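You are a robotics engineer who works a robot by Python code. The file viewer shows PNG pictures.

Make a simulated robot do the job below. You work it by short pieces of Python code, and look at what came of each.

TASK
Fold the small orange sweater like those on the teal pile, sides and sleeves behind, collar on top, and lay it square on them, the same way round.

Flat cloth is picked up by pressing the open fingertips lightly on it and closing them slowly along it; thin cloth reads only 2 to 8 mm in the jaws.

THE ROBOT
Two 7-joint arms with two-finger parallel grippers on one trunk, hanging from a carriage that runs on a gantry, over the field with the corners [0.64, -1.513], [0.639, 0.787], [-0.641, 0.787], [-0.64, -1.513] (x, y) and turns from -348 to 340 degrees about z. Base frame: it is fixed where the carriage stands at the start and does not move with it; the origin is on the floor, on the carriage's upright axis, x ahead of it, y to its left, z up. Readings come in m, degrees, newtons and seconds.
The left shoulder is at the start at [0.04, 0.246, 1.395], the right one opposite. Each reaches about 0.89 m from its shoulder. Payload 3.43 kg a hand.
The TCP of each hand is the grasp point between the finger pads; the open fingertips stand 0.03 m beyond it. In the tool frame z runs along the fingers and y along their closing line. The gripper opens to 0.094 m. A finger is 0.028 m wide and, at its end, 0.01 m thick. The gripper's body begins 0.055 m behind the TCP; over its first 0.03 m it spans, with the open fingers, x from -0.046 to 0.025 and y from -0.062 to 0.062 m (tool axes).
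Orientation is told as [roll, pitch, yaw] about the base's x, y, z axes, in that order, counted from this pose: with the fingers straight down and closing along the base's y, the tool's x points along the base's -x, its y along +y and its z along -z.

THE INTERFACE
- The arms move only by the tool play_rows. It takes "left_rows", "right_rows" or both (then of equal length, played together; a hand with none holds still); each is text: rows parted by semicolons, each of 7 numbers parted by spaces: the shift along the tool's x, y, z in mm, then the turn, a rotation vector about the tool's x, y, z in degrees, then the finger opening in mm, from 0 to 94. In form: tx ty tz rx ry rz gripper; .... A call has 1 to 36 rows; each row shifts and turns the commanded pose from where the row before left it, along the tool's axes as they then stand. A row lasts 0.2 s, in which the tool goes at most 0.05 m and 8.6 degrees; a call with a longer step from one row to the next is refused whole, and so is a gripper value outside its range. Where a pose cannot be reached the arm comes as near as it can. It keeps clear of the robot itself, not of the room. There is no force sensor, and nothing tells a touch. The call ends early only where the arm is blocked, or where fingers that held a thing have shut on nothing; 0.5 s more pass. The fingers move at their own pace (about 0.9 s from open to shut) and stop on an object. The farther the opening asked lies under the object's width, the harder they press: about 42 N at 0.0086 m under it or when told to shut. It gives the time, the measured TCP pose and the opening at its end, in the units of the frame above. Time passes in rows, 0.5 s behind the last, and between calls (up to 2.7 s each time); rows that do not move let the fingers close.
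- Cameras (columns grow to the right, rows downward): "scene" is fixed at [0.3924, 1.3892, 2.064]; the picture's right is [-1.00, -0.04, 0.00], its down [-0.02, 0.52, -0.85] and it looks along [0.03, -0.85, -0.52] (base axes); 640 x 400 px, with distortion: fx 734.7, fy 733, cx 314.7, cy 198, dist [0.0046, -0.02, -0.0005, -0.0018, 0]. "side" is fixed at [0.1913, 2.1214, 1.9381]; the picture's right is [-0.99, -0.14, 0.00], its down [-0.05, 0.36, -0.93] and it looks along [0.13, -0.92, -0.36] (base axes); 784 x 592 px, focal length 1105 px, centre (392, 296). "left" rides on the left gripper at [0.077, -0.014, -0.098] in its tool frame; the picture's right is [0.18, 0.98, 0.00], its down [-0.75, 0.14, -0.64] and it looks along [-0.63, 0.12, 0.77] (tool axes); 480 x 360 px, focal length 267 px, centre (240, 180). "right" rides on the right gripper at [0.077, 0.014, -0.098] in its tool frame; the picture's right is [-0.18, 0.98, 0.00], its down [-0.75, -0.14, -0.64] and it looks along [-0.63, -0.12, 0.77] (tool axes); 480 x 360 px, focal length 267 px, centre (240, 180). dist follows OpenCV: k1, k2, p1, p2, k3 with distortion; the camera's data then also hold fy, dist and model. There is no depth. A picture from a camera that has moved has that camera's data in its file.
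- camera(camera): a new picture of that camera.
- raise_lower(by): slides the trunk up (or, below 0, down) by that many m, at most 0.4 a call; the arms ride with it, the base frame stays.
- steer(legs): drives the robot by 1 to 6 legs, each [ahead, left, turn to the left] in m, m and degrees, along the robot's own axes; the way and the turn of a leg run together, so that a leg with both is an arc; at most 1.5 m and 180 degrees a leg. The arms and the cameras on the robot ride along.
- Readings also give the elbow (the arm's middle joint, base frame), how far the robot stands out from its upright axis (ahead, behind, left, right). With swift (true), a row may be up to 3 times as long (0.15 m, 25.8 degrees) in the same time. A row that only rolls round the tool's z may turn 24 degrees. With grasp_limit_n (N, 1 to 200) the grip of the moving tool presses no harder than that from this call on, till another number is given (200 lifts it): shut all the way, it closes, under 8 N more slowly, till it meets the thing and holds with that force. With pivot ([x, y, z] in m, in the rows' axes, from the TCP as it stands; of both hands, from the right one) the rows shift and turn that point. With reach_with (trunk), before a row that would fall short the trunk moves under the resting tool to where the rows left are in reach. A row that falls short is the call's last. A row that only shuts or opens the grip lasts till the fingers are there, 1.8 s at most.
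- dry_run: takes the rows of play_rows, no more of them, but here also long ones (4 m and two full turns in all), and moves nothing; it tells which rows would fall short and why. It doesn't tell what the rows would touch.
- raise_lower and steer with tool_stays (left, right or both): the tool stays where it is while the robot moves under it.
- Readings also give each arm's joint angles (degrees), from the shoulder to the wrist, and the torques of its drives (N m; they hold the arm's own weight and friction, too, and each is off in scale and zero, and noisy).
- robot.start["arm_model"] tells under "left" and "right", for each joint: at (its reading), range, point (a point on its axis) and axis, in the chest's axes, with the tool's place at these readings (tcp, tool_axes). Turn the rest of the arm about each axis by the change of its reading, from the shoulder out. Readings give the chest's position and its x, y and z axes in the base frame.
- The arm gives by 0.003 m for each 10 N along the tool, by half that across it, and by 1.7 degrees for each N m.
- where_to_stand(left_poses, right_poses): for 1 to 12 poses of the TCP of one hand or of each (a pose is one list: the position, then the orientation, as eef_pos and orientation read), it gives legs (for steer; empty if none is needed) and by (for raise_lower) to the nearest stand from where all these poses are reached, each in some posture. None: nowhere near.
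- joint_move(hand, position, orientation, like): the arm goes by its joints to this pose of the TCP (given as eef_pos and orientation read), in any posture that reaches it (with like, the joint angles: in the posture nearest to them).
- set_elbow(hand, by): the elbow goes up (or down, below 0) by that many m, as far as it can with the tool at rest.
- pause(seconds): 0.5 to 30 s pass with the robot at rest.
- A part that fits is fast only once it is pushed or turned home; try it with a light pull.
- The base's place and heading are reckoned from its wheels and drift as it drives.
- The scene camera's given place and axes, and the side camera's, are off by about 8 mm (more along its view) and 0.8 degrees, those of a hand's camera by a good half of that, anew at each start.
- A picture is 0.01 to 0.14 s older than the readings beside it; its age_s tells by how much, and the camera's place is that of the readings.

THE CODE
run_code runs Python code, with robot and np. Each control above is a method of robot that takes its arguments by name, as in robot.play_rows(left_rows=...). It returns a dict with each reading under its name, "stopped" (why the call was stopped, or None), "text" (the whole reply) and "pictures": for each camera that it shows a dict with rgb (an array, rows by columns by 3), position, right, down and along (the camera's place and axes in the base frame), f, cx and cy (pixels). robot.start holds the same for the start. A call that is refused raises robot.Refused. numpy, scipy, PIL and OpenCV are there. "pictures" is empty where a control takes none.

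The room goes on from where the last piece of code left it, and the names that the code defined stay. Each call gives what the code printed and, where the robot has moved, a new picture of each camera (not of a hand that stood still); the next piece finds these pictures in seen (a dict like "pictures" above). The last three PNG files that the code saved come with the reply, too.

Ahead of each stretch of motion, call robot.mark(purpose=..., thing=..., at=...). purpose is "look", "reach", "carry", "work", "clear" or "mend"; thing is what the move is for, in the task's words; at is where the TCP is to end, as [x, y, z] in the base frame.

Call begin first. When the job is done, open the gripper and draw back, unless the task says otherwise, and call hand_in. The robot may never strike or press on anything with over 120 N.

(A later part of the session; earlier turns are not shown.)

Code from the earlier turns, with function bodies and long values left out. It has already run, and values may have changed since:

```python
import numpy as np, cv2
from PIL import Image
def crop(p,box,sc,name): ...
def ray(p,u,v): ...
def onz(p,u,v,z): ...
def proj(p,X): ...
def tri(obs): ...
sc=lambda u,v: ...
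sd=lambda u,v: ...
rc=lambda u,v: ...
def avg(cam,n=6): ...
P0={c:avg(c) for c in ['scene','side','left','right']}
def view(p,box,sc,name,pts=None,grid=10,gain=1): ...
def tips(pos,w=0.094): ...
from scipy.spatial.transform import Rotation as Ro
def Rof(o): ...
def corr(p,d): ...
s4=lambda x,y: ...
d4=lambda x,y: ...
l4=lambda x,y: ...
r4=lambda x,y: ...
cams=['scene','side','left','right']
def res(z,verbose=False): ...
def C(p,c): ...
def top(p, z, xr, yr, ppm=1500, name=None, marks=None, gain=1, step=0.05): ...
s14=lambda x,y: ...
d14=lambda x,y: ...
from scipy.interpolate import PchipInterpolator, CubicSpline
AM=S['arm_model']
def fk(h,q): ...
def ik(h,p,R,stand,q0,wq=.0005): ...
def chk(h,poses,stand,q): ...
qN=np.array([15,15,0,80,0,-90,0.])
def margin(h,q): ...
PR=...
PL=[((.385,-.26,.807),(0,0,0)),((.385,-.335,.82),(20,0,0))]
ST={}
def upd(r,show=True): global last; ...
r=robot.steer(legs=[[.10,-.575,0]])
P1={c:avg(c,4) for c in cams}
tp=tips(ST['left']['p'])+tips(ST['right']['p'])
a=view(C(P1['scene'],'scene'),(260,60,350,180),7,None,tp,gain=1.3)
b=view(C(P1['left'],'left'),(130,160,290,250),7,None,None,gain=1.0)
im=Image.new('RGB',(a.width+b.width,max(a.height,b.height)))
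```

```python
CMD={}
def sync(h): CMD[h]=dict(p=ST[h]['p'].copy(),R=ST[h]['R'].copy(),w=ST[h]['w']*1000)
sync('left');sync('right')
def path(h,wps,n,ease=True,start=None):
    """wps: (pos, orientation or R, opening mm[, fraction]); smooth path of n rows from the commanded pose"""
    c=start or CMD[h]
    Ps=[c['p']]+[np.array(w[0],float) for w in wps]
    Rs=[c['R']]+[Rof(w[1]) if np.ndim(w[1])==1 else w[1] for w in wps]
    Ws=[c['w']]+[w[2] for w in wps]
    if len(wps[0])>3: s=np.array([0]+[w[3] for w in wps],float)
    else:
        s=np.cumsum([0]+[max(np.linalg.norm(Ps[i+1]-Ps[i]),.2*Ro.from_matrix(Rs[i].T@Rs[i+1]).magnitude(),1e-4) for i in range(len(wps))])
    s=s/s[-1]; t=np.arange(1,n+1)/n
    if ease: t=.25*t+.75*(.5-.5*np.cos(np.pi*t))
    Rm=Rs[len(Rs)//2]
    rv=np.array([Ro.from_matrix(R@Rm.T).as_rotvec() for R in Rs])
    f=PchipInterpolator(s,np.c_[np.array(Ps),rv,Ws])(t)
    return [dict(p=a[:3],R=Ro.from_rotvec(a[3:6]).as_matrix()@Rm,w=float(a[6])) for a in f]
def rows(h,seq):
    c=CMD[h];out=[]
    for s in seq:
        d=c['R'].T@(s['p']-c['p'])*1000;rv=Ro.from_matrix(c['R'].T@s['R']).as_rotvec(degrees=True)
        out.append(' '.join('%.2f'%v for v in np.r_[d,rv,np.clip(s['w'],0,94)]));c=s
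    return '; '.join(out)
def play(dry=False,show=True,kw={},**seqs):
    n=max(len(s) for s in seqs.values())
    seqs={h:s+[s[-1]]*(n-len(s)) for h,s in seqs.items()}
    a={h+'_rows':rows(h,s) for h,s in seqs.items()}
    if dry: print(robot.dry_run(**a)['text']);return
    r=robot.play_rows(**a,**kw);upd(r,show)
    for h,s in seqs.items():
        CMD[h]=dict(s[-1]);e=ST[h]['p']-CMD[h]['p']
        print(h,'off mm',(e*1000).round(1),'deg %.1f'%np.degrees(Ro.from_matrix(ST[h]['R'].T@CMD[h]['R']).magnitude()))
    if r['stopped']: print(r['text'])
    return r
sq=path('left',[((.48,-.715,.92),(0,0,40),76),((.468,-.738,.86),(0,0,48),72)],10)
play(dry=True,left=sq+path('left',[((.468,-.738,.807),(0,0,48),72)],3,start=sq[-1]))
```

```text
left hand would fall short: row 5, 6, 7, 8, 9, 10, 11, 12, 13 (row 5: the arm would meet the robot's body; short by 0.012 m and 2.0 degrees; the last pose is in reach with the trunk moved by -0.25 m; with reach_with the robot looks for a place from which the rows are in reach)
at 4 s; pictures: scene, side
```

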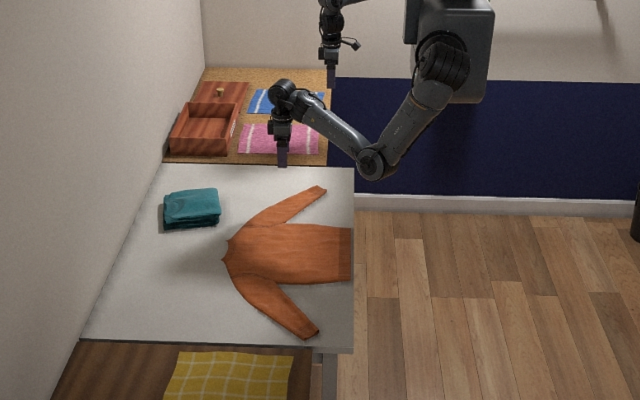

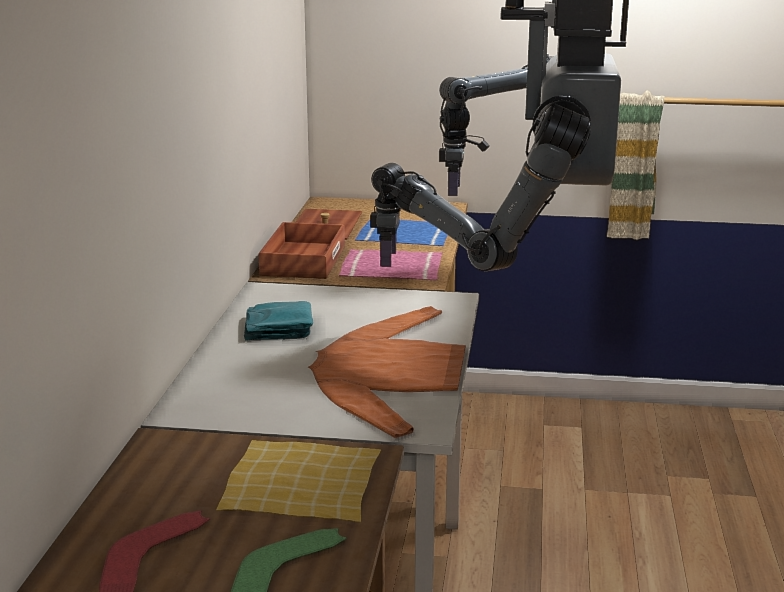

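```python
Lp=[[.468,-.738,.807,0,0,48],[.468,-.72,.9,0,0,45],[.47,-.52,.97,0,0,30],[.46,-.31,.92,0,0,10],[.46,-.19,.85,-15,0,0],[.39,-.40,.82,0,0,14]]
Rp=[[.385,-.505,.807,0,0,0],[.385,-.43,.82,-15,0,0]]
for a in [dict(left_poses=Lp,right_poses=Rp),dict(left_poses=Lp[:2]),dict(left_poses=Lp),dict(right_poses=Rp),dict(left_poses=Lp[3:],right_poses=Rp)]:
    print(robot.where_to_stand(**a)['text'])
def probe(h,p,o):
    print(h,p,o,robot.dry_run(**{h+'_rows':rows(h,[dict(p=np.array(p),R=Rof(o),w=70)])})['text'])
for y in(-.62,-.66,-.70,-.738): probe('left',(.468,y,.807),(0,0,48))
for o in[(20,0,48),(-20,0,48)]: probe('left',(.468,-.738,.807),o)
```

```text
legs: [[0.225, 0.0, 0.0]]
by: 0.0
legs: []
by: -0.3
legs: [[0.075, -0.075, 0.0]]
by: 0.0
legs: [[0.075, 0.075, 0.0]]
by: 0.0
legs: [[0.075, 0.075, 0.0]]
by: 0.0
left (0.468, -0.62, 0.807) (0, 0, 48) left hand would fall short: row 1 (row 1: the arm would meet the robot's body; short by 0.02 m and 4.0 degrees; another posture of the arm reaches the last pose; with reach_with the robot looks for a place from which the rows are in reach)
left (0.468, -0.66, 0.807) (0, 0, 48) left hand would fall short: row 1 (row 1: the arm would meet the robot's body; short by 0.112 m and 22.0 degrees; another posture of the arm reaches the last pose; with reach_with the robot looks for a place from which the rows are in reach)
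left (0.468, -0.7, 0.807) (0, 0, 48) left hand would fall short: row 1 (row 1: the arm would meet the robot's body; short by 0.169 m and 31.0 degrees; another posture of the arm reaches the last pose; with reach_with the robot looks for a place from which the rows are in reach)
left (0.468, -0.738, 0.807) (0, 0, 48) left hand would fall short: row 1 (row 1: the arm would meet the robot's body; short by 0.207 m and 36.0 degrees; the last pose is in reach with the trunk moved by -0.25 m; with reach_with the robot looks for a place from which the rows are in reach)
left (0.468, -0.738, 0.807) (20, 0, 48) left hand would fall short: row 1 (row 1: the arm would meet the robot's body; short by 0.197 m and 36.0 degrees; no clear posture reaches the last pose from here; it does with the tool turned by [-20.0, -22.0, 0.0] degrees about the base axes; with reach_with the robot looks for a place from which the rows are in reach)
left (0.468, -0.738, 0.807) (-20, 0, 48) left hand would fall short: row 1 (row 1: the arm would meet the robot's body; short by 0.215 m and 39.0 degrees; another posture of the arm reaches the last pose; with reach_with the robot looks for a place from which the rows are in reach)
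at 4 s; pictures: scene, side
```

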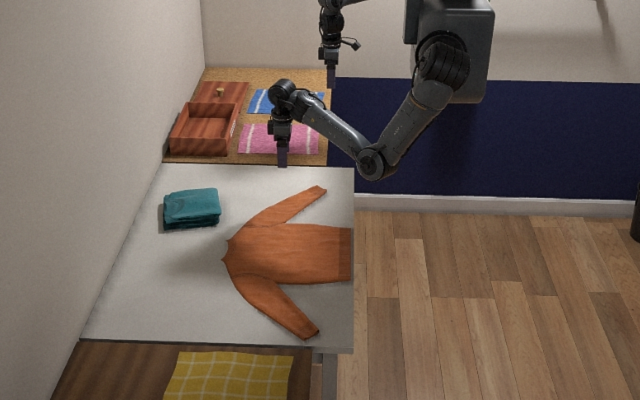

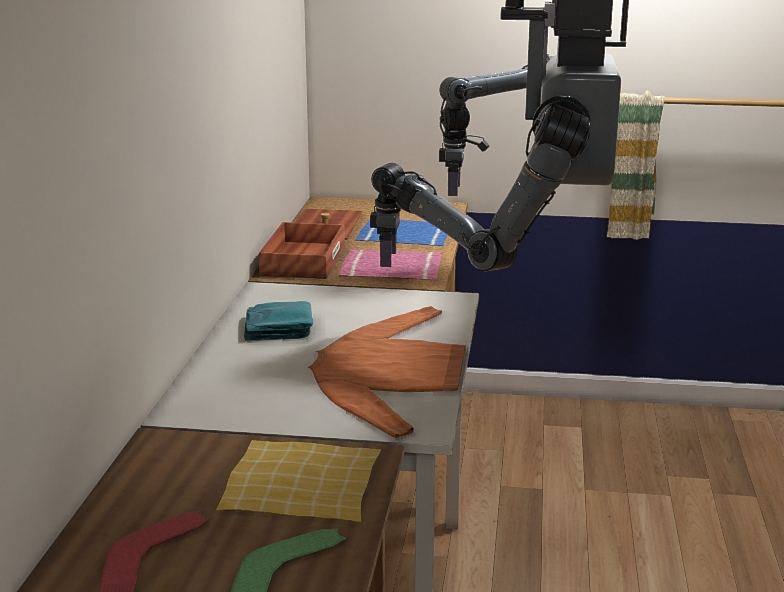

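```python
r=robot.steer(legs=[[.042,-.185,0]]);upd(r);sync('left');sync('right')
sq=path('left',[((.485,-.742,.91),(0,0,40),76),((.468,-.738,.855),(0,0,48),72)],9)
t=robot.dry_run(left_rows=rows('left',sq+path('left',[((.468,-.738,.807),(0,0,48),72)],3,start=sq[-1])))['text'];print(t)
if 'fall short' not in t: play(left=sq)
```

```text
left [0.6122, -0.7771, 1.0166] [0.0, 0.0, 0.5] w 0.0941 q [21.8, -7.3, -38.0, 91.1, 19.4, -114.0, 20.0] tq [10.89, -5.06, 2.99, 8.3, 0.0, 0.12, 0.1] elb [0.334, -0.578, 1.095]
right [0.4786, -1.2393, 1.0799] [-0.1, -0.1, 0.5] w 0.0941 q [-35.9, 88.1, 27.9, 118.1, -83.6, -5.3, 116.8] tq [8.1, 14.43, 9.24, -1.5, -0.03, 0.11, -0.05] elb [0.218, -1.349, 1.382]
t 6.2 stopped None [0.1451, -0.7642, 0.5] [0.1491, -0.7641, 1.3952]
every row is in reach
left [0.4679, -0.7381, 0.8544] [0.2, 0.2, 47.9] w 0.0724 q [-0.9, 4.7, -48.8, 97.2, 39.3, -94.1, 57.1] tq [5.12, -3.44, 2.61, 8.88, -0.07, 0.12, 0.04] elb [0.202, -0.513, 1.055]
right [0.4788, -1.2396, 1.0798] [-0.1, -0.1, 0.5] w 0.0941 q [-35.9, 88.1, 27.9, 118.1, -83.6, -5.3, 116.8] tq [8.27, 13.76, 9.27, -1.51, -0.02, 0.12, -0.04] elb [0.219, -1.349, 1.382]
t 8.4 stopped None [0.1503, -0.7676, 0.2] [0.1492, -0.7646, 1.3952]
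left off mm [-0.1 -0.1 -0.6] deg 0.3
at 8 s; pictures: scene, right, left, side
```

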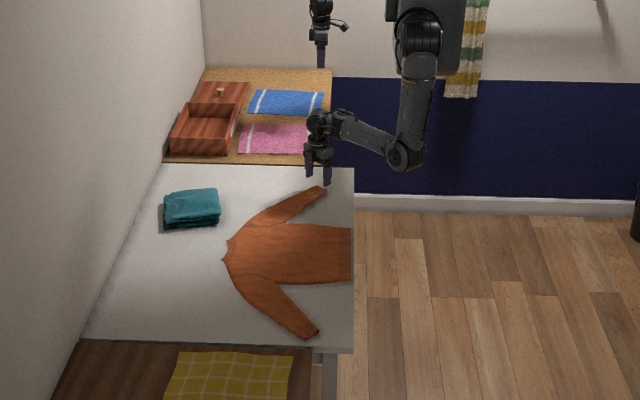

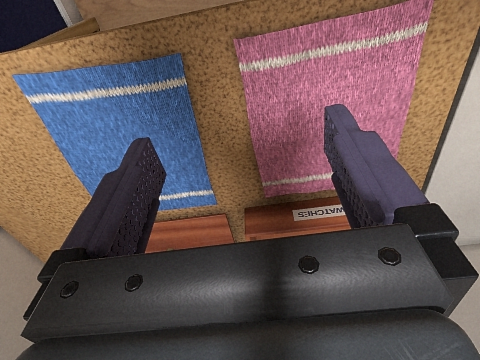

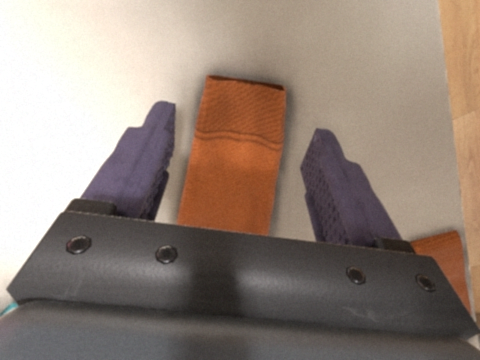

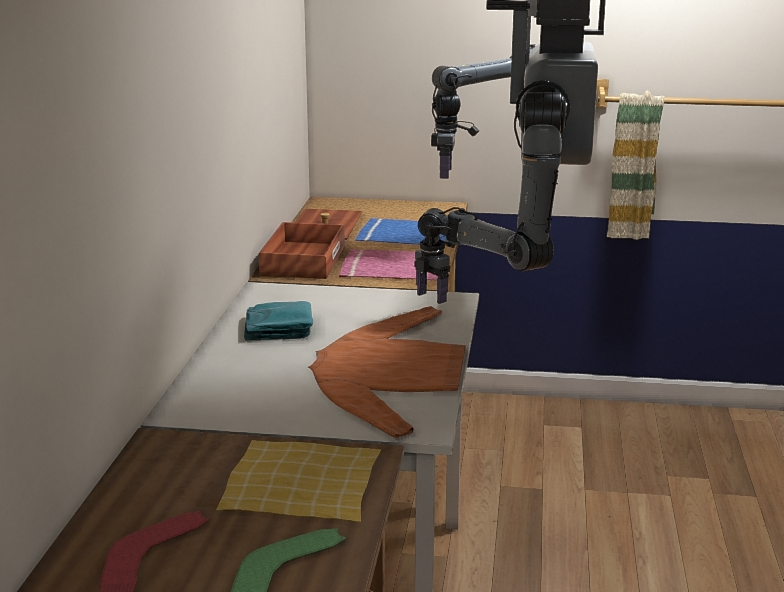

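```python
def foot(p,R,w):
    return [p+R@[dx,s*(w/2+t),.03] for s in(1,-1) for dx in(.014,-.014) for t in(0,.01)]
pl=C(seen['left'],'left')
top(pl,.785,(.40,.56),(-.82,-.66),ppm=5000,name='a.png',marks=foot(np.array([.468,-.738,.809]),Rof((0,0,48)),.072),step=.02)
print(tri([(pl,208,75),(C(P0['right'],'right'),*r4(149,635)[1:]),(C(P0['side'],'side'),*d4(1206,464)[1:])]))
print(tri([(pl,286,88),(C(P0['right'],'right'),*r4(173,552)[1:]),(C(P0['side'],'side'),*d4(1249,487)[1:])]))
view(pl,(140,40,360,240),5,'b.png',None,grid=20)
```

```text
(array([ 0.4724471 , -0.76769627,  0.78916182]), [array([2.7, 0.2]), array([-1.,  0.]), array([-0.6,  0.2])])
(array([ 0.43695157, -0.73553765,  0.78651788]), [array([ 0.6, -0. ]), array([-0.1,  0.4]), array([0.1, 0.2])])
at 8 s; pictures: a.png, b.png
```

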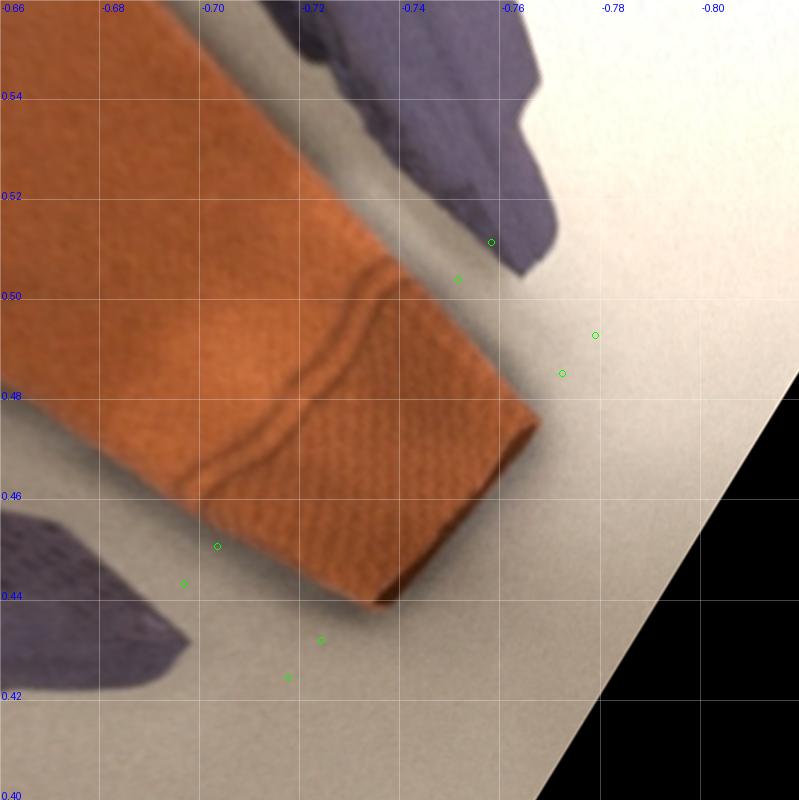

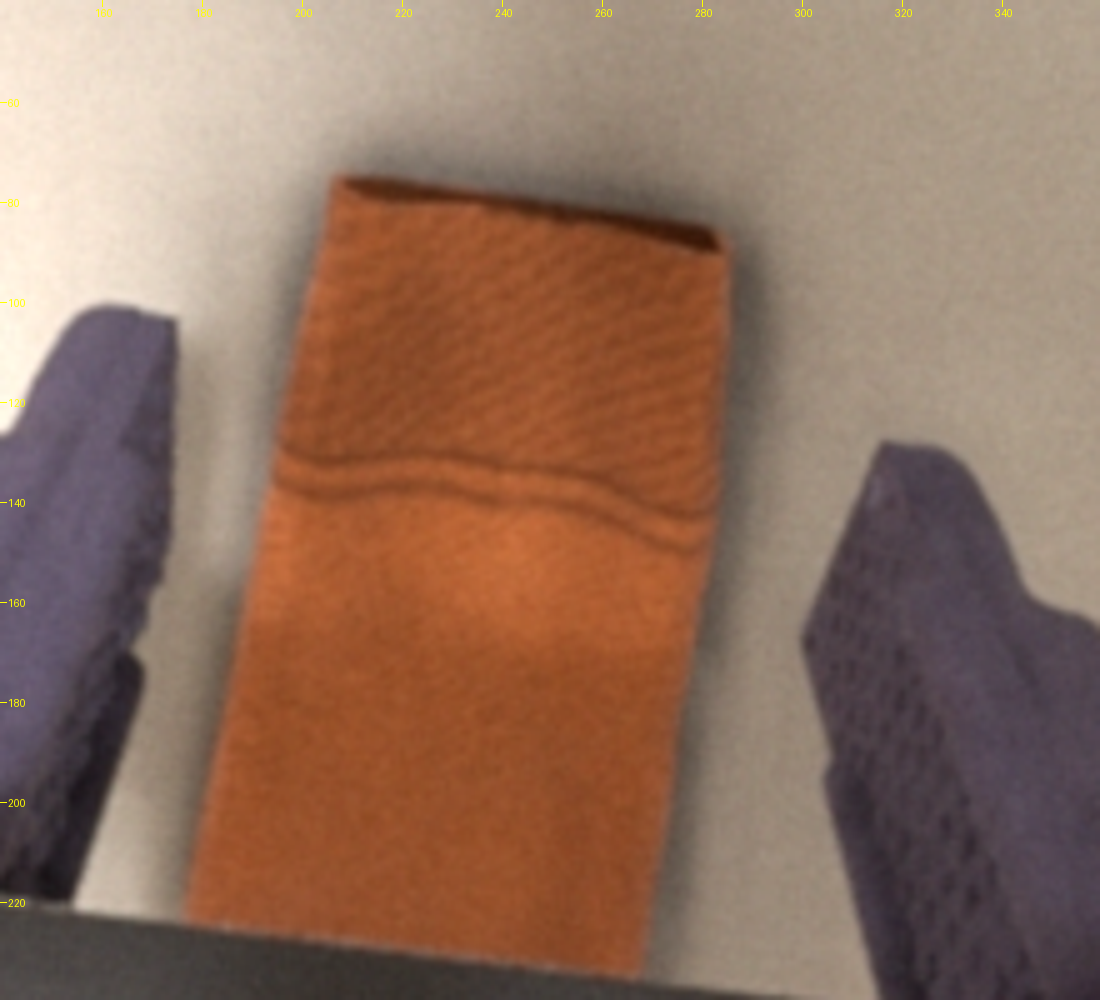

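```python
def jac(h):
    q=ST[h]['q'];p0=fk(h,q)[0];J=[]
    for i in range(7):
        d=q.copy();d[i]+=.1;J.append((fk(h,d)[0]-p0)/np.radians(.1))
    return np.array(J).T
r=play(left=path('left',[((.469,-.737,.808),(0,0,48),72)],5))
print(jac('left')[2].round(3))
```

```text
left [0.4689, -0.7377, 0.81] [0.0, 0.1, 47.8] w 0.0724 q [-4.1, 0.0, -42.9, 89.3, 36.6, -85.4, 53.6] tq [3.97, -3.07, 1.07, 6.93, -0.03, 0.35, 0.15] elb [0.186, -0.539, 1.056]
right [0.4787, -1.2394, 1.0796] [-0.1, -0.1, 0.5] w 0.0941 q [-35.9, 88.1, 27.9, 118.1, -83.6, -5.3, 116.7] tq [7.81, 14.27, 9.19, -1.52, 0.02, 0.09, -0.03] elb [0.219, -1.349, 1.382]
t 9.7 stopped None [0.1503, -0.7676, 0.2] [0.1491, -0.7644, 1.3953]
left off mm [-0.1 -0.7  2. ] deg 0.2
[ 0.281 -0.221 -0.016  0.343 -0.     0.     0.   ]
at 10 s; pictures: scene, left, side
```

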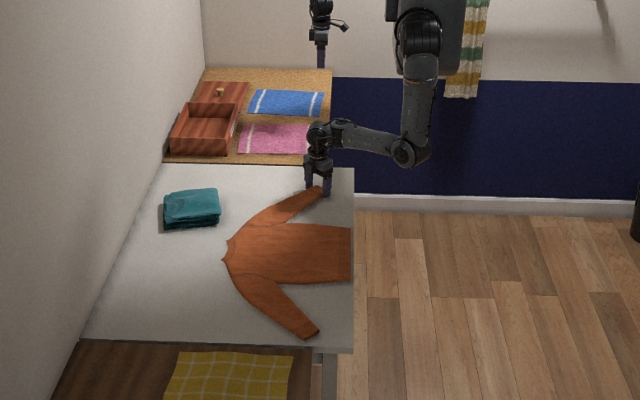

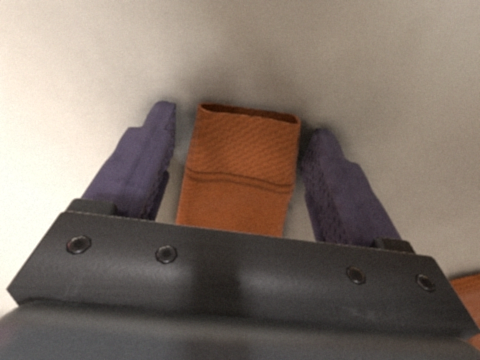

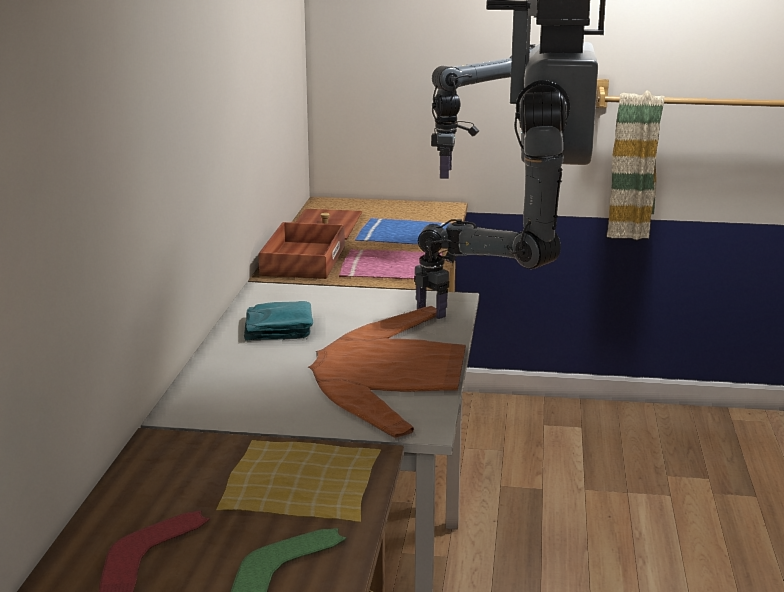

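```python
ZT=.780
def hold(h,ws,dp=None,start=None):
    c=start or CMD[h];n=len(ws)
    return [dict(p=c['p']+(np.array(dp)*(i+1)/n if dp is not None else 0),R=c['R'],w=w) for i,w in enumerate(ws)]
r=play(left=hold('left',[62,52,43,34,25,16,0,0],dp=[0,0,.001]))
p_grip=r['pictures'].get('left') or robot.camera(camera='left')['pictures']['left']
Image.fromarray(p_grip['rgb']).resize((960,720),Image.BICUBIC).save('a.png')
if ST['left']['w']>.0015:
    robot.mark(purpose='work',thing="fold the sweater's right side and sleeve over its back",at=[.465,-.345,.89])
    r=play(left=path('left',[((.469,-.734,.84),(0,0,46),0),((.467,-.712,.895),(0,0,35),0)],6))
```

```text
left [0.4693, -0.737, 0.81] [0.0, 0.0, 47.9] w 0.0066 q [-4.1, 0.1, -42.9, 89.4, 36.6, -85.4, 53.6] tq [3.79, -4.01, 1.07, 7.0, 0.04, -0.01, 0.08] elb [0.186, -0.539, 1.056]
right [0.4789, -1.2395, 1.0797] [-0.1, -0.1, 0.5] w 0.0941 q [-35.9, 88.1, 27.9, 118.1, -83.6, -5.3, 116.8] tq [8.25, 14.14, 9.21, -1.35, -0.02, 0.09, -0.02] elb [0.219, -1.349, 1.382]
t 17.6 stopped None [0.1503, -0.7676, 0.2] [0.1493, -0.7644, 1.3952]
left off mm [0.3 0.  1. ] deg 0.1
left [0.4669, -0.7121, 0.8946] [-0.1, 0.1, 34.8] w 0.0066 q [-1.0, 9.9, -47.6, 107.0, 34.4, -100.7, 48.5] tq [5.74, -3.25, 1.95, 8.52, -0.02, 0.02, 0.11] elb [0.202, -0.482, 1.057]
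right [0.4786, -1.2396, 1.0797] [-0.1, -0.1, 0.5] w 0.0941 q [-35.9, 88.1, 27.9, 118.1, -83.6, -5.3, 116.8] tq [8.08, 14.56, 9.19, -1.26, 0.0, 0.05, 0.01] elb [0.219, -1.349, 1.382]
t 19.7 stopped None [0.1503, -0.7676, 0.2] [0.1491, -0.7645, 1.3952]
left off mm [-0.1 -0.1 -0.4] deg 0.2
at 20 s; pictures: scene, left, side, a.png
```

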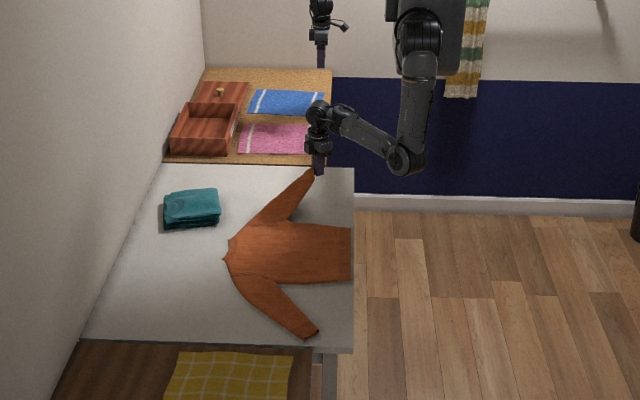

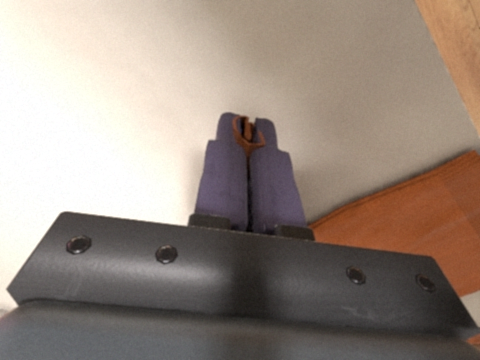

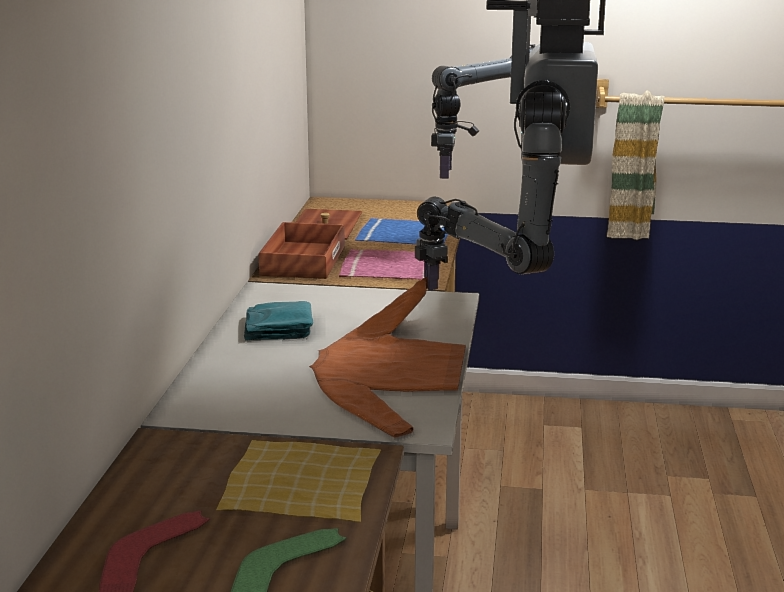

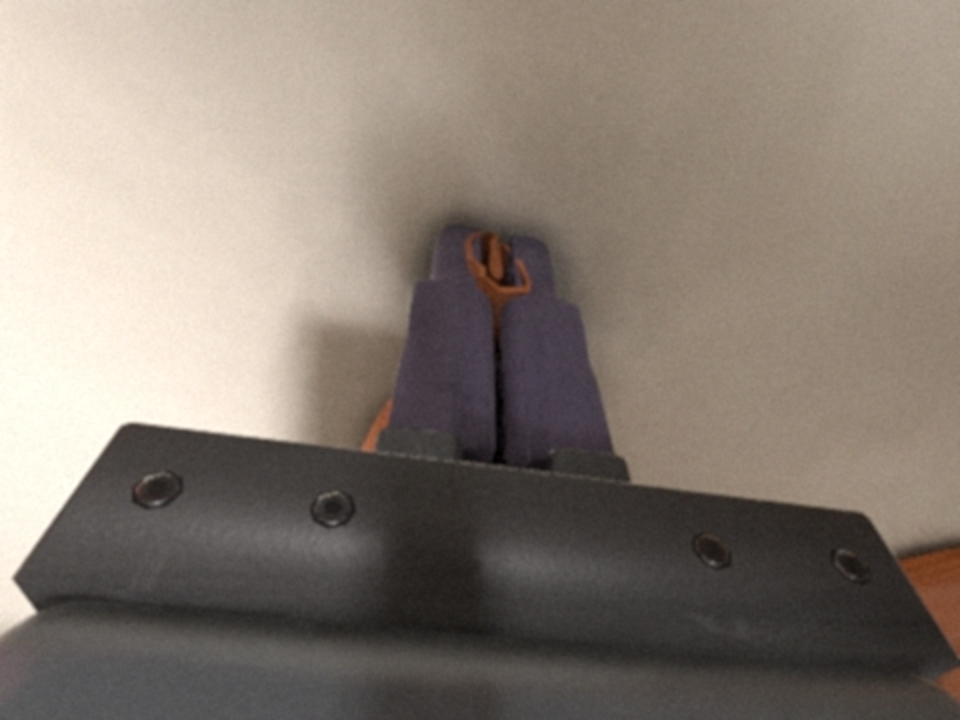

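```python
def fixed(b1=(200,140,380,350),b2=(290,240,490,450),s1=4.5,s2=4.5,name='a.png',n=3,gain=1.2,pts=None):
    global F
    F={c:C(avg(c,n),c) for c in('scene','side')}
    a=view(F['scene'],b1,s1,None,pts,grid=20,gain=gain);b=view(F['side'],b2,s2,None,pts,grid=20,gain=gain)
    im=Image.new('RGB',(a.width+b.width,max(a.height,b.height)));im.paste(a,(0,0));im.paste(b,(a.width,0));im.save(name)
fixed((220,140,360,260),(320,250,480,380),6,5.5)
```

```text
at 21 s; pictures: a.png
```

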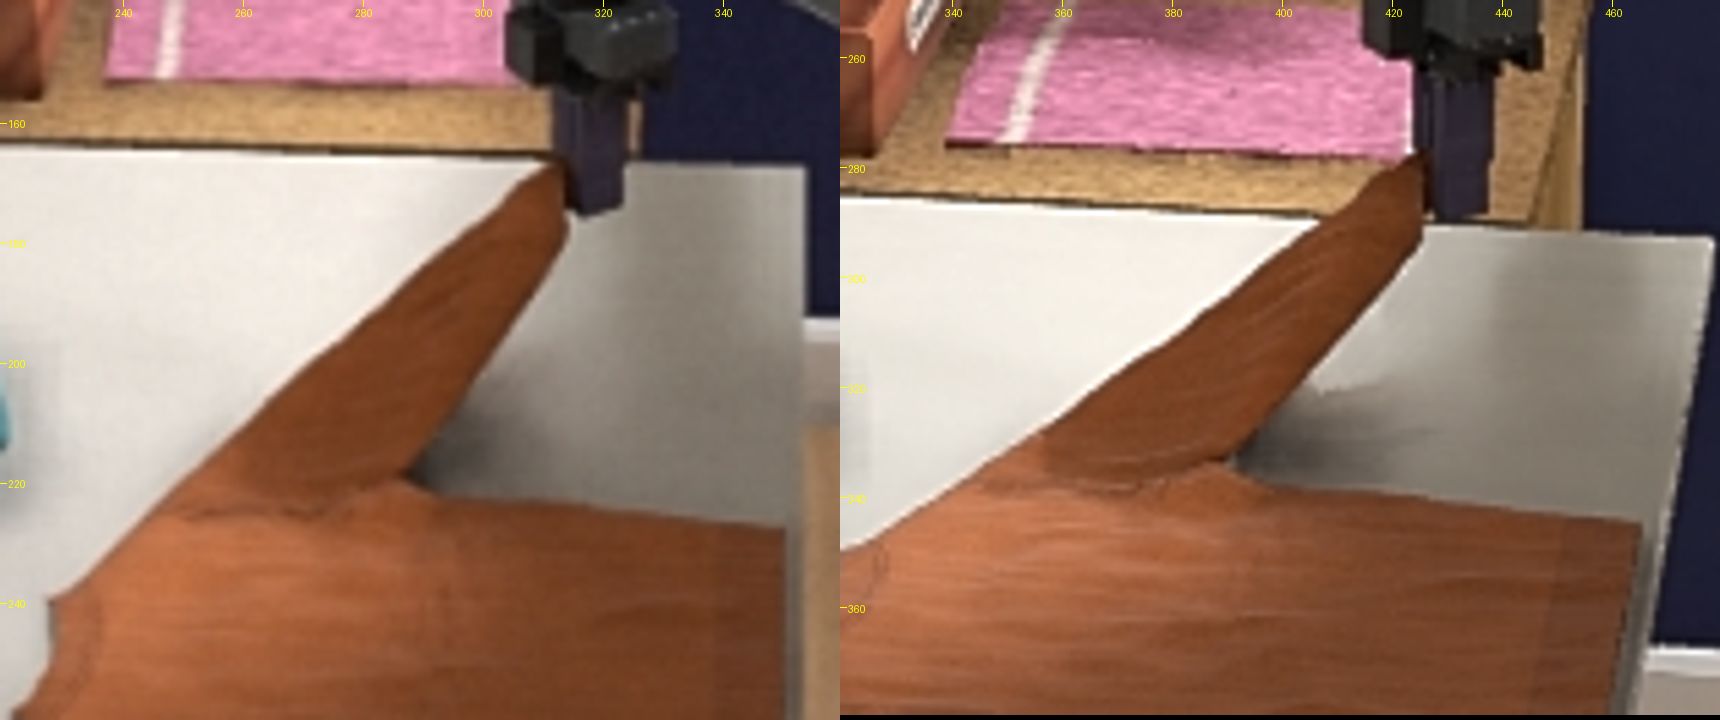

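```python
def Rr(roll,yaw,pitch=0): # yaw first, then pitch about base y, then roll about base x
    return Ro.from_euler('x',roll,degrees=True).as_matrix()@Ro.from_euler('y',pitch,degrees=True).as_matrix()@Rof((0,0,yaw))
def G(g,R,w,*f,d=.02): return (np.array(g)-d*R[:,2],R,w,*f)
def ok(**seqs):
    n=max(len(s) for s in seqs.values())
    t=robot.dry_run(**{h+'_rows':rows(h,s+[s[-1]]*(n-len(s))) for h,s in seqs.items()})['text']
    if 'fall short' in t: print(t)
    return 'fall short' not in t
sq=path('left',[G((.467,-.665,.93),Rr(-25,15),0)],6)
if ok(left=sq):
    play(left=sq,show=False)
    r=robot.steer(legs=[[0,.31,0]]);upd(r);sync('left');sync('right')
fixed((210,110,370,300),(300,220,480,400),5,5)
```

```text
left hand would fall short: row 5, 6 (row 5: the arm would meet the robot's body; short by 0.007 m and 3.0 degrees; another posture of the arm reaches the last pose; with reach_with the robot looks for a place from which the rows are in reach)
at 21 s; pictures: scene, side, a.png
```

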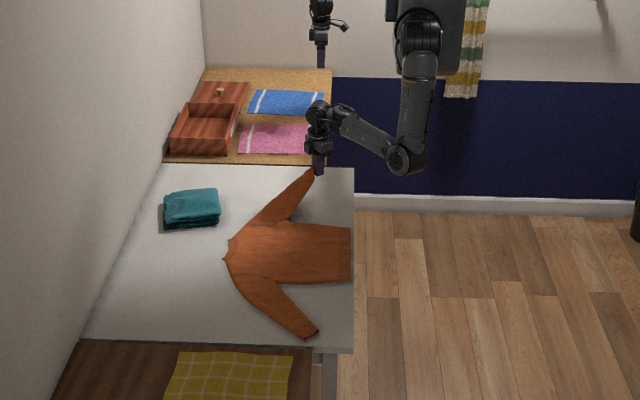

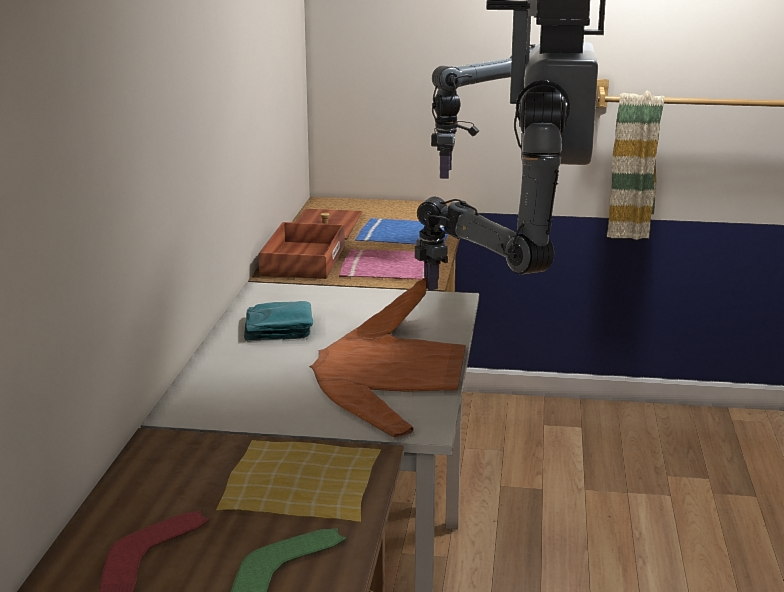

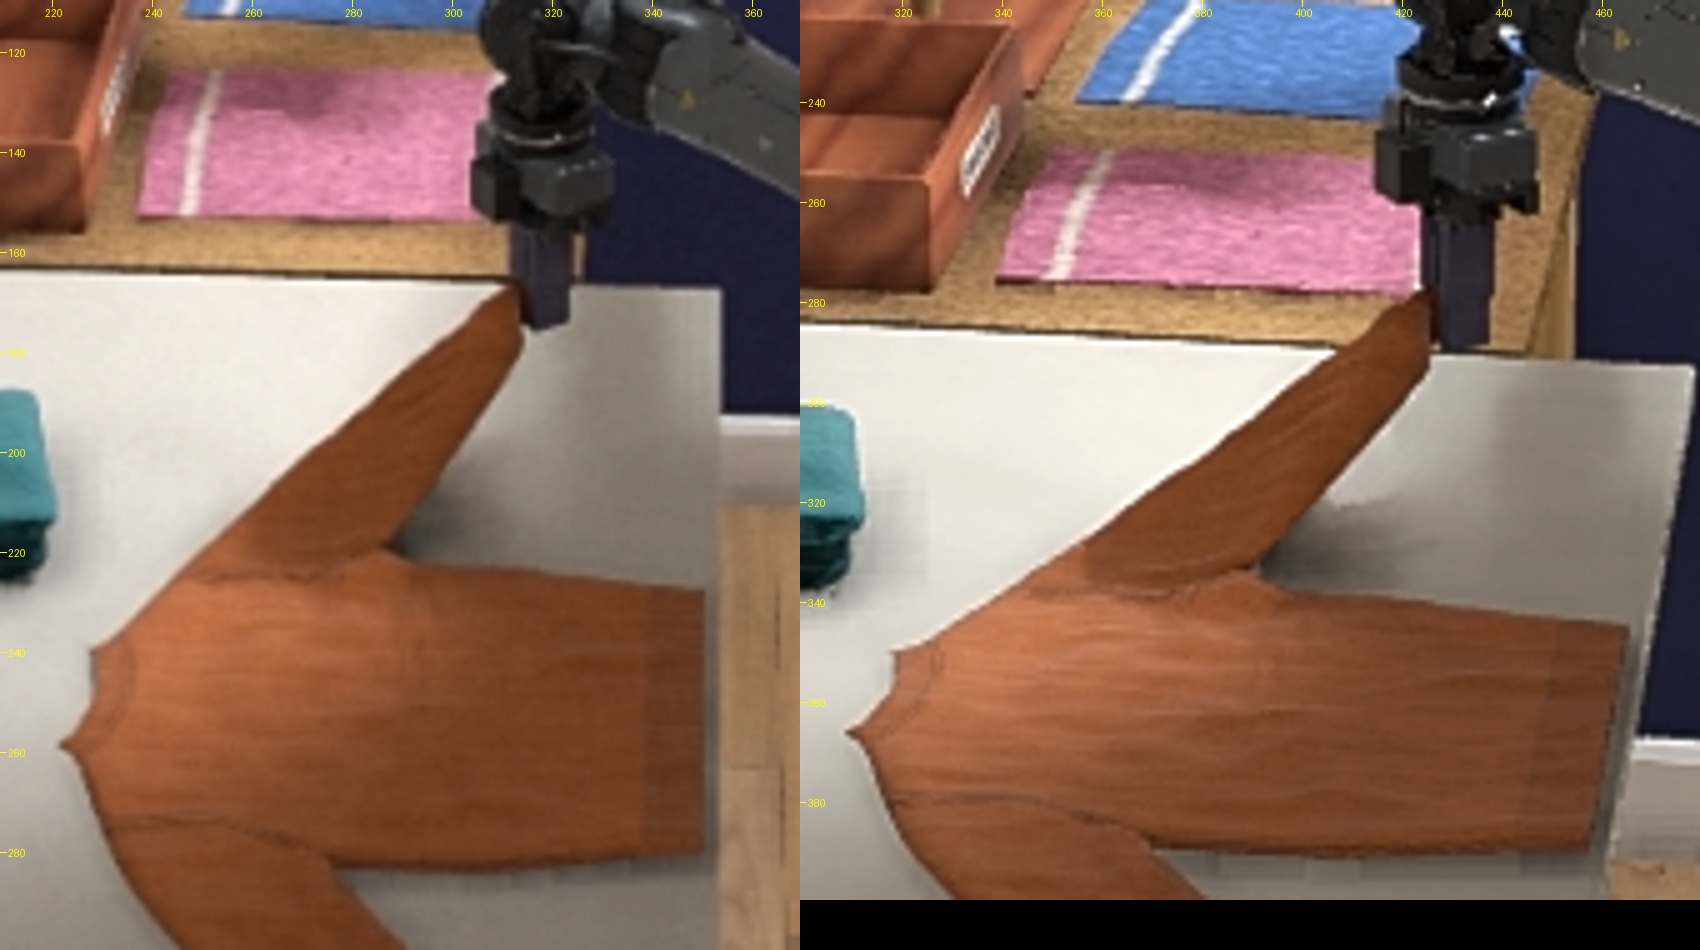

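```python
def stand(): 
    c=last['chest position'];ax=last['chest axes'];return (c[0],c[1],np.degrees(np.arctan2(ax[0][1],ax[0][0])),c[2])
for roll,yaw in[(-25,35),(-20,25),(-15,15),(-15,30),(0,10),(-10,0)]:
    print(roll,yaw,ok(left=path('left',[G((.467,-.665,.93),Rr(roll,yaw),0)],6)))
    p,R,_=G((.467,-.665,.93),Rr(roll,yaw),0);q,e,er,pts=ik('left',p,R,stand(),ST['left']['q']);print(q.round(),pts[3].round(2))
q=ST['left']['q']
for k in range(8):
    q0=q.copy();q0[2]-=8;q0[1]+=6;q0[0]+=5
    q,e,er,pts=ik('left',ST['left']['p'],ST['left']['R'],stand(),q0,wq=.005);print(q.round(),round(e,4),pts[3].round(2))
```

```text
left hand would fall short: row 6 (row 6: the arm would meet the robot's body; short by 0.006 m and 2.0 degrees; another posture of the arm reaches the last pose; with reach_with the robot looks for a place from which the rows are in reach)
-25 35 False
[ -15.   -8.  -16.  120.   50. -108.   -0.] [ 0.13 -0.57  1.06]
-20 25 True
[ -15.   -4.  -19.  121.   42. -106.    2.] [ 0.13 -0.55  1.06]
-15 15 True
[ -15.   -1.  -22.  121.   32. -105.    5.] [ 0.13 -0.54  1.06]
-15 30 True
[ -14.   -0.  -23.  121.   33. -105.   19.] [ 0.13 -0.53  1.06]
0 10 True
[  -7.   10.  -33.  120.   13. -108.   32.] [ 0.17 -0.48  1.06]
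-10 0 True
[ -13.    3.  -25.  121.   23. -105.    2.] [ 0.14 -0.52  1.06]
[  -0.   10.  -49.  107.   37. -101.   47.] 0.0 [ 0.21 -0.48  1.06]
[   0.   10.  -50.  106.   40. -101.   45.] 0.0 [ 0.21 -0.48  1.06]
[   1.   11.  -51.  106.   43. -101.   43.] 0.0 [ 0.21 -0.48  1.06]
[   2.   11.  -52.  106.   46. -102.   42.] 0.0 [ 0.22 -0.48  1.06]
[   3.   11.  -53.  106.   48. -102.   40.] 0.0 [ 0.22 -0.48  1.06]
[   3.   11.  -54.  105.   51. -102.   39.] 0.0 [ 0.22 -0.48  1.06]
[   4.   12.  -55.  105.   53. -103.   37.] 0.0 [ 0.23 -0.47  1.06]
[   5.   12.  -56.  105.   56. -103.   36.] 0.0 [ 0.23 -0.47  1.06]
at 21 s; pictures: scene, side
```

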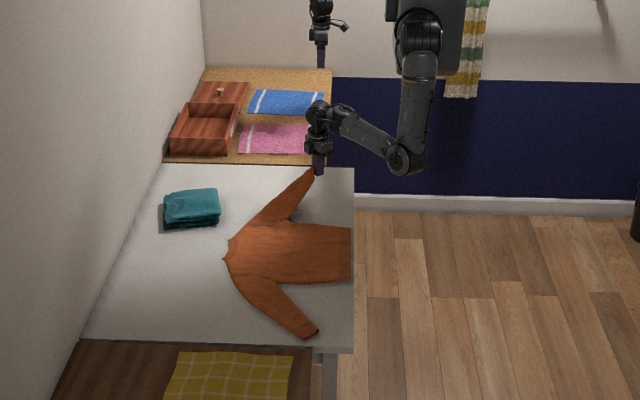

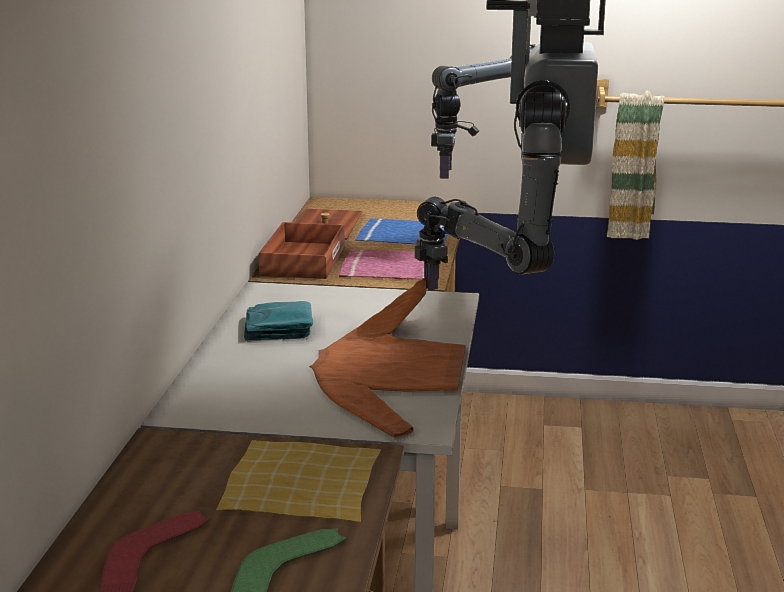

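```python
sq=path('left',[G((.467,-.665,.93),Rr(-15,15),0)],5)
play(left=sq,show=False)
r=robot.steer(legs=[[0,.32,0]]);upd(r);sync('left');sync('right')
fixed((210,110,370,300),(300,220,480,400),5,5)
```

```text
left off mm [-0.2 -0.2 -0.4] deg 0.3
left [0.4623, -0.3337, 0.9489] [-14.5, 3.7, 14.9] w 0.0066 q [-15.4, -2.1, -20.9, 121.4, 28.8, -104.2, 6.2] tq [4.35, -1.88, 0.84, 8.69, -0.15, 0.01, 0.01] elb [0.12, -0.218, 1.061]
right [0.4775, -0.9132, 1.0795] [-0.1, -0.1, 0.8] w 0.0941 q [-35.9, 88.1, 27.9, 118.1, -83.6, -5.3, 116.7] tq [8.53, 13.89, 9.28, -1.32, -0.01, 0.08, 0.01] elb [0.218, -1.025, 1.382]
t 25.0 stopped None [0.1435, -0.4416, 1.0] [0.1454, -0.4401, 1.3952]
at 25 s; pictures: scene, right, left, side, a.png
```

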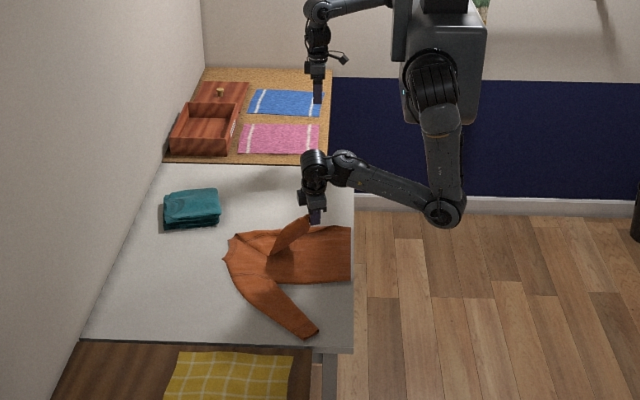

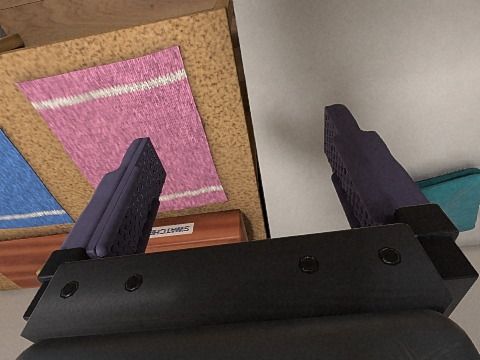

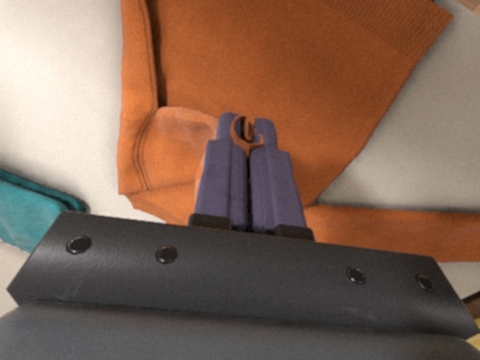

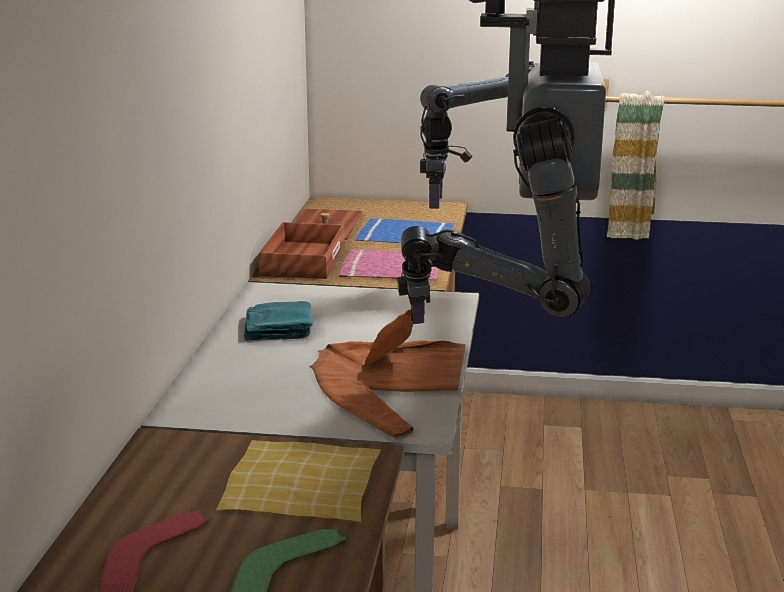

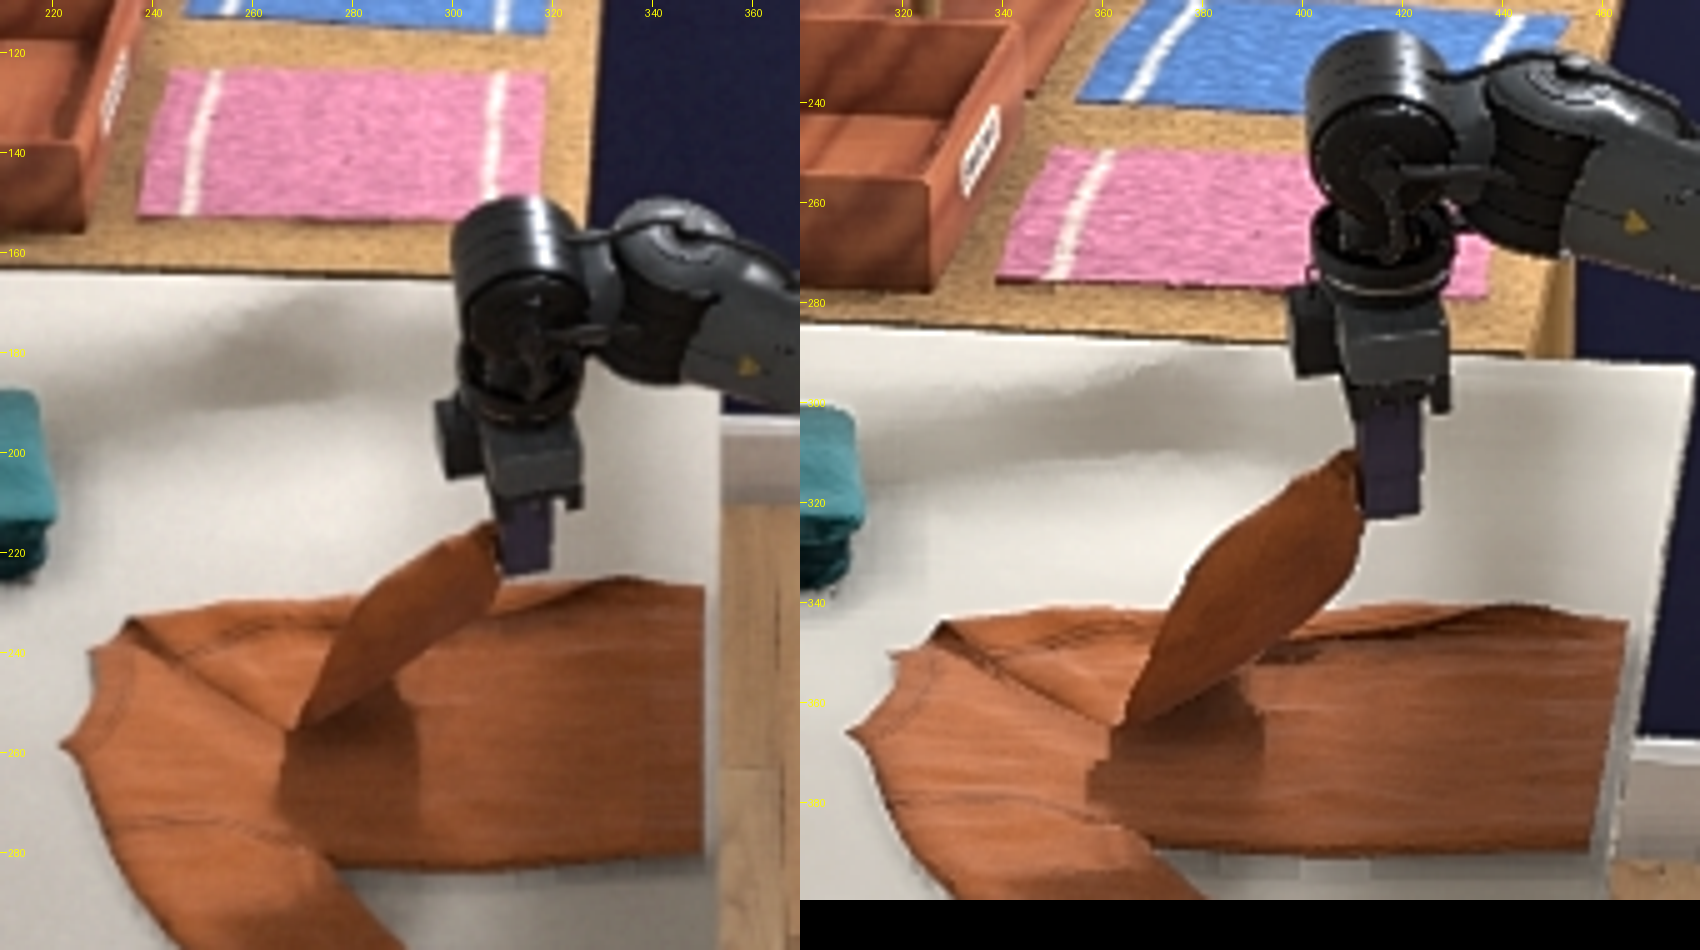

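```python
def side_by(ims,name):
    im=Image.new('RGB',(sum(i.width for i in ims),max(i.height for i in ims)));x=0
    for i in ims: im.paste(i,(x,0));x+=i.width
    im.save(name)
def tops(cs,z=.79,xr=(.32,.77),yr=(-.58,-.18),ppm=2000,name='b.png',marks=None,gain=1.15):
    side_by([top(F[c] if c in F else C(avg(c,2),c),z,xr,yr,ppm=ppm,marks=marks,gain=gain) for c in cs],name)
tops(['scene','left'])
```

```text
at 25 s; pictures: b.png
```

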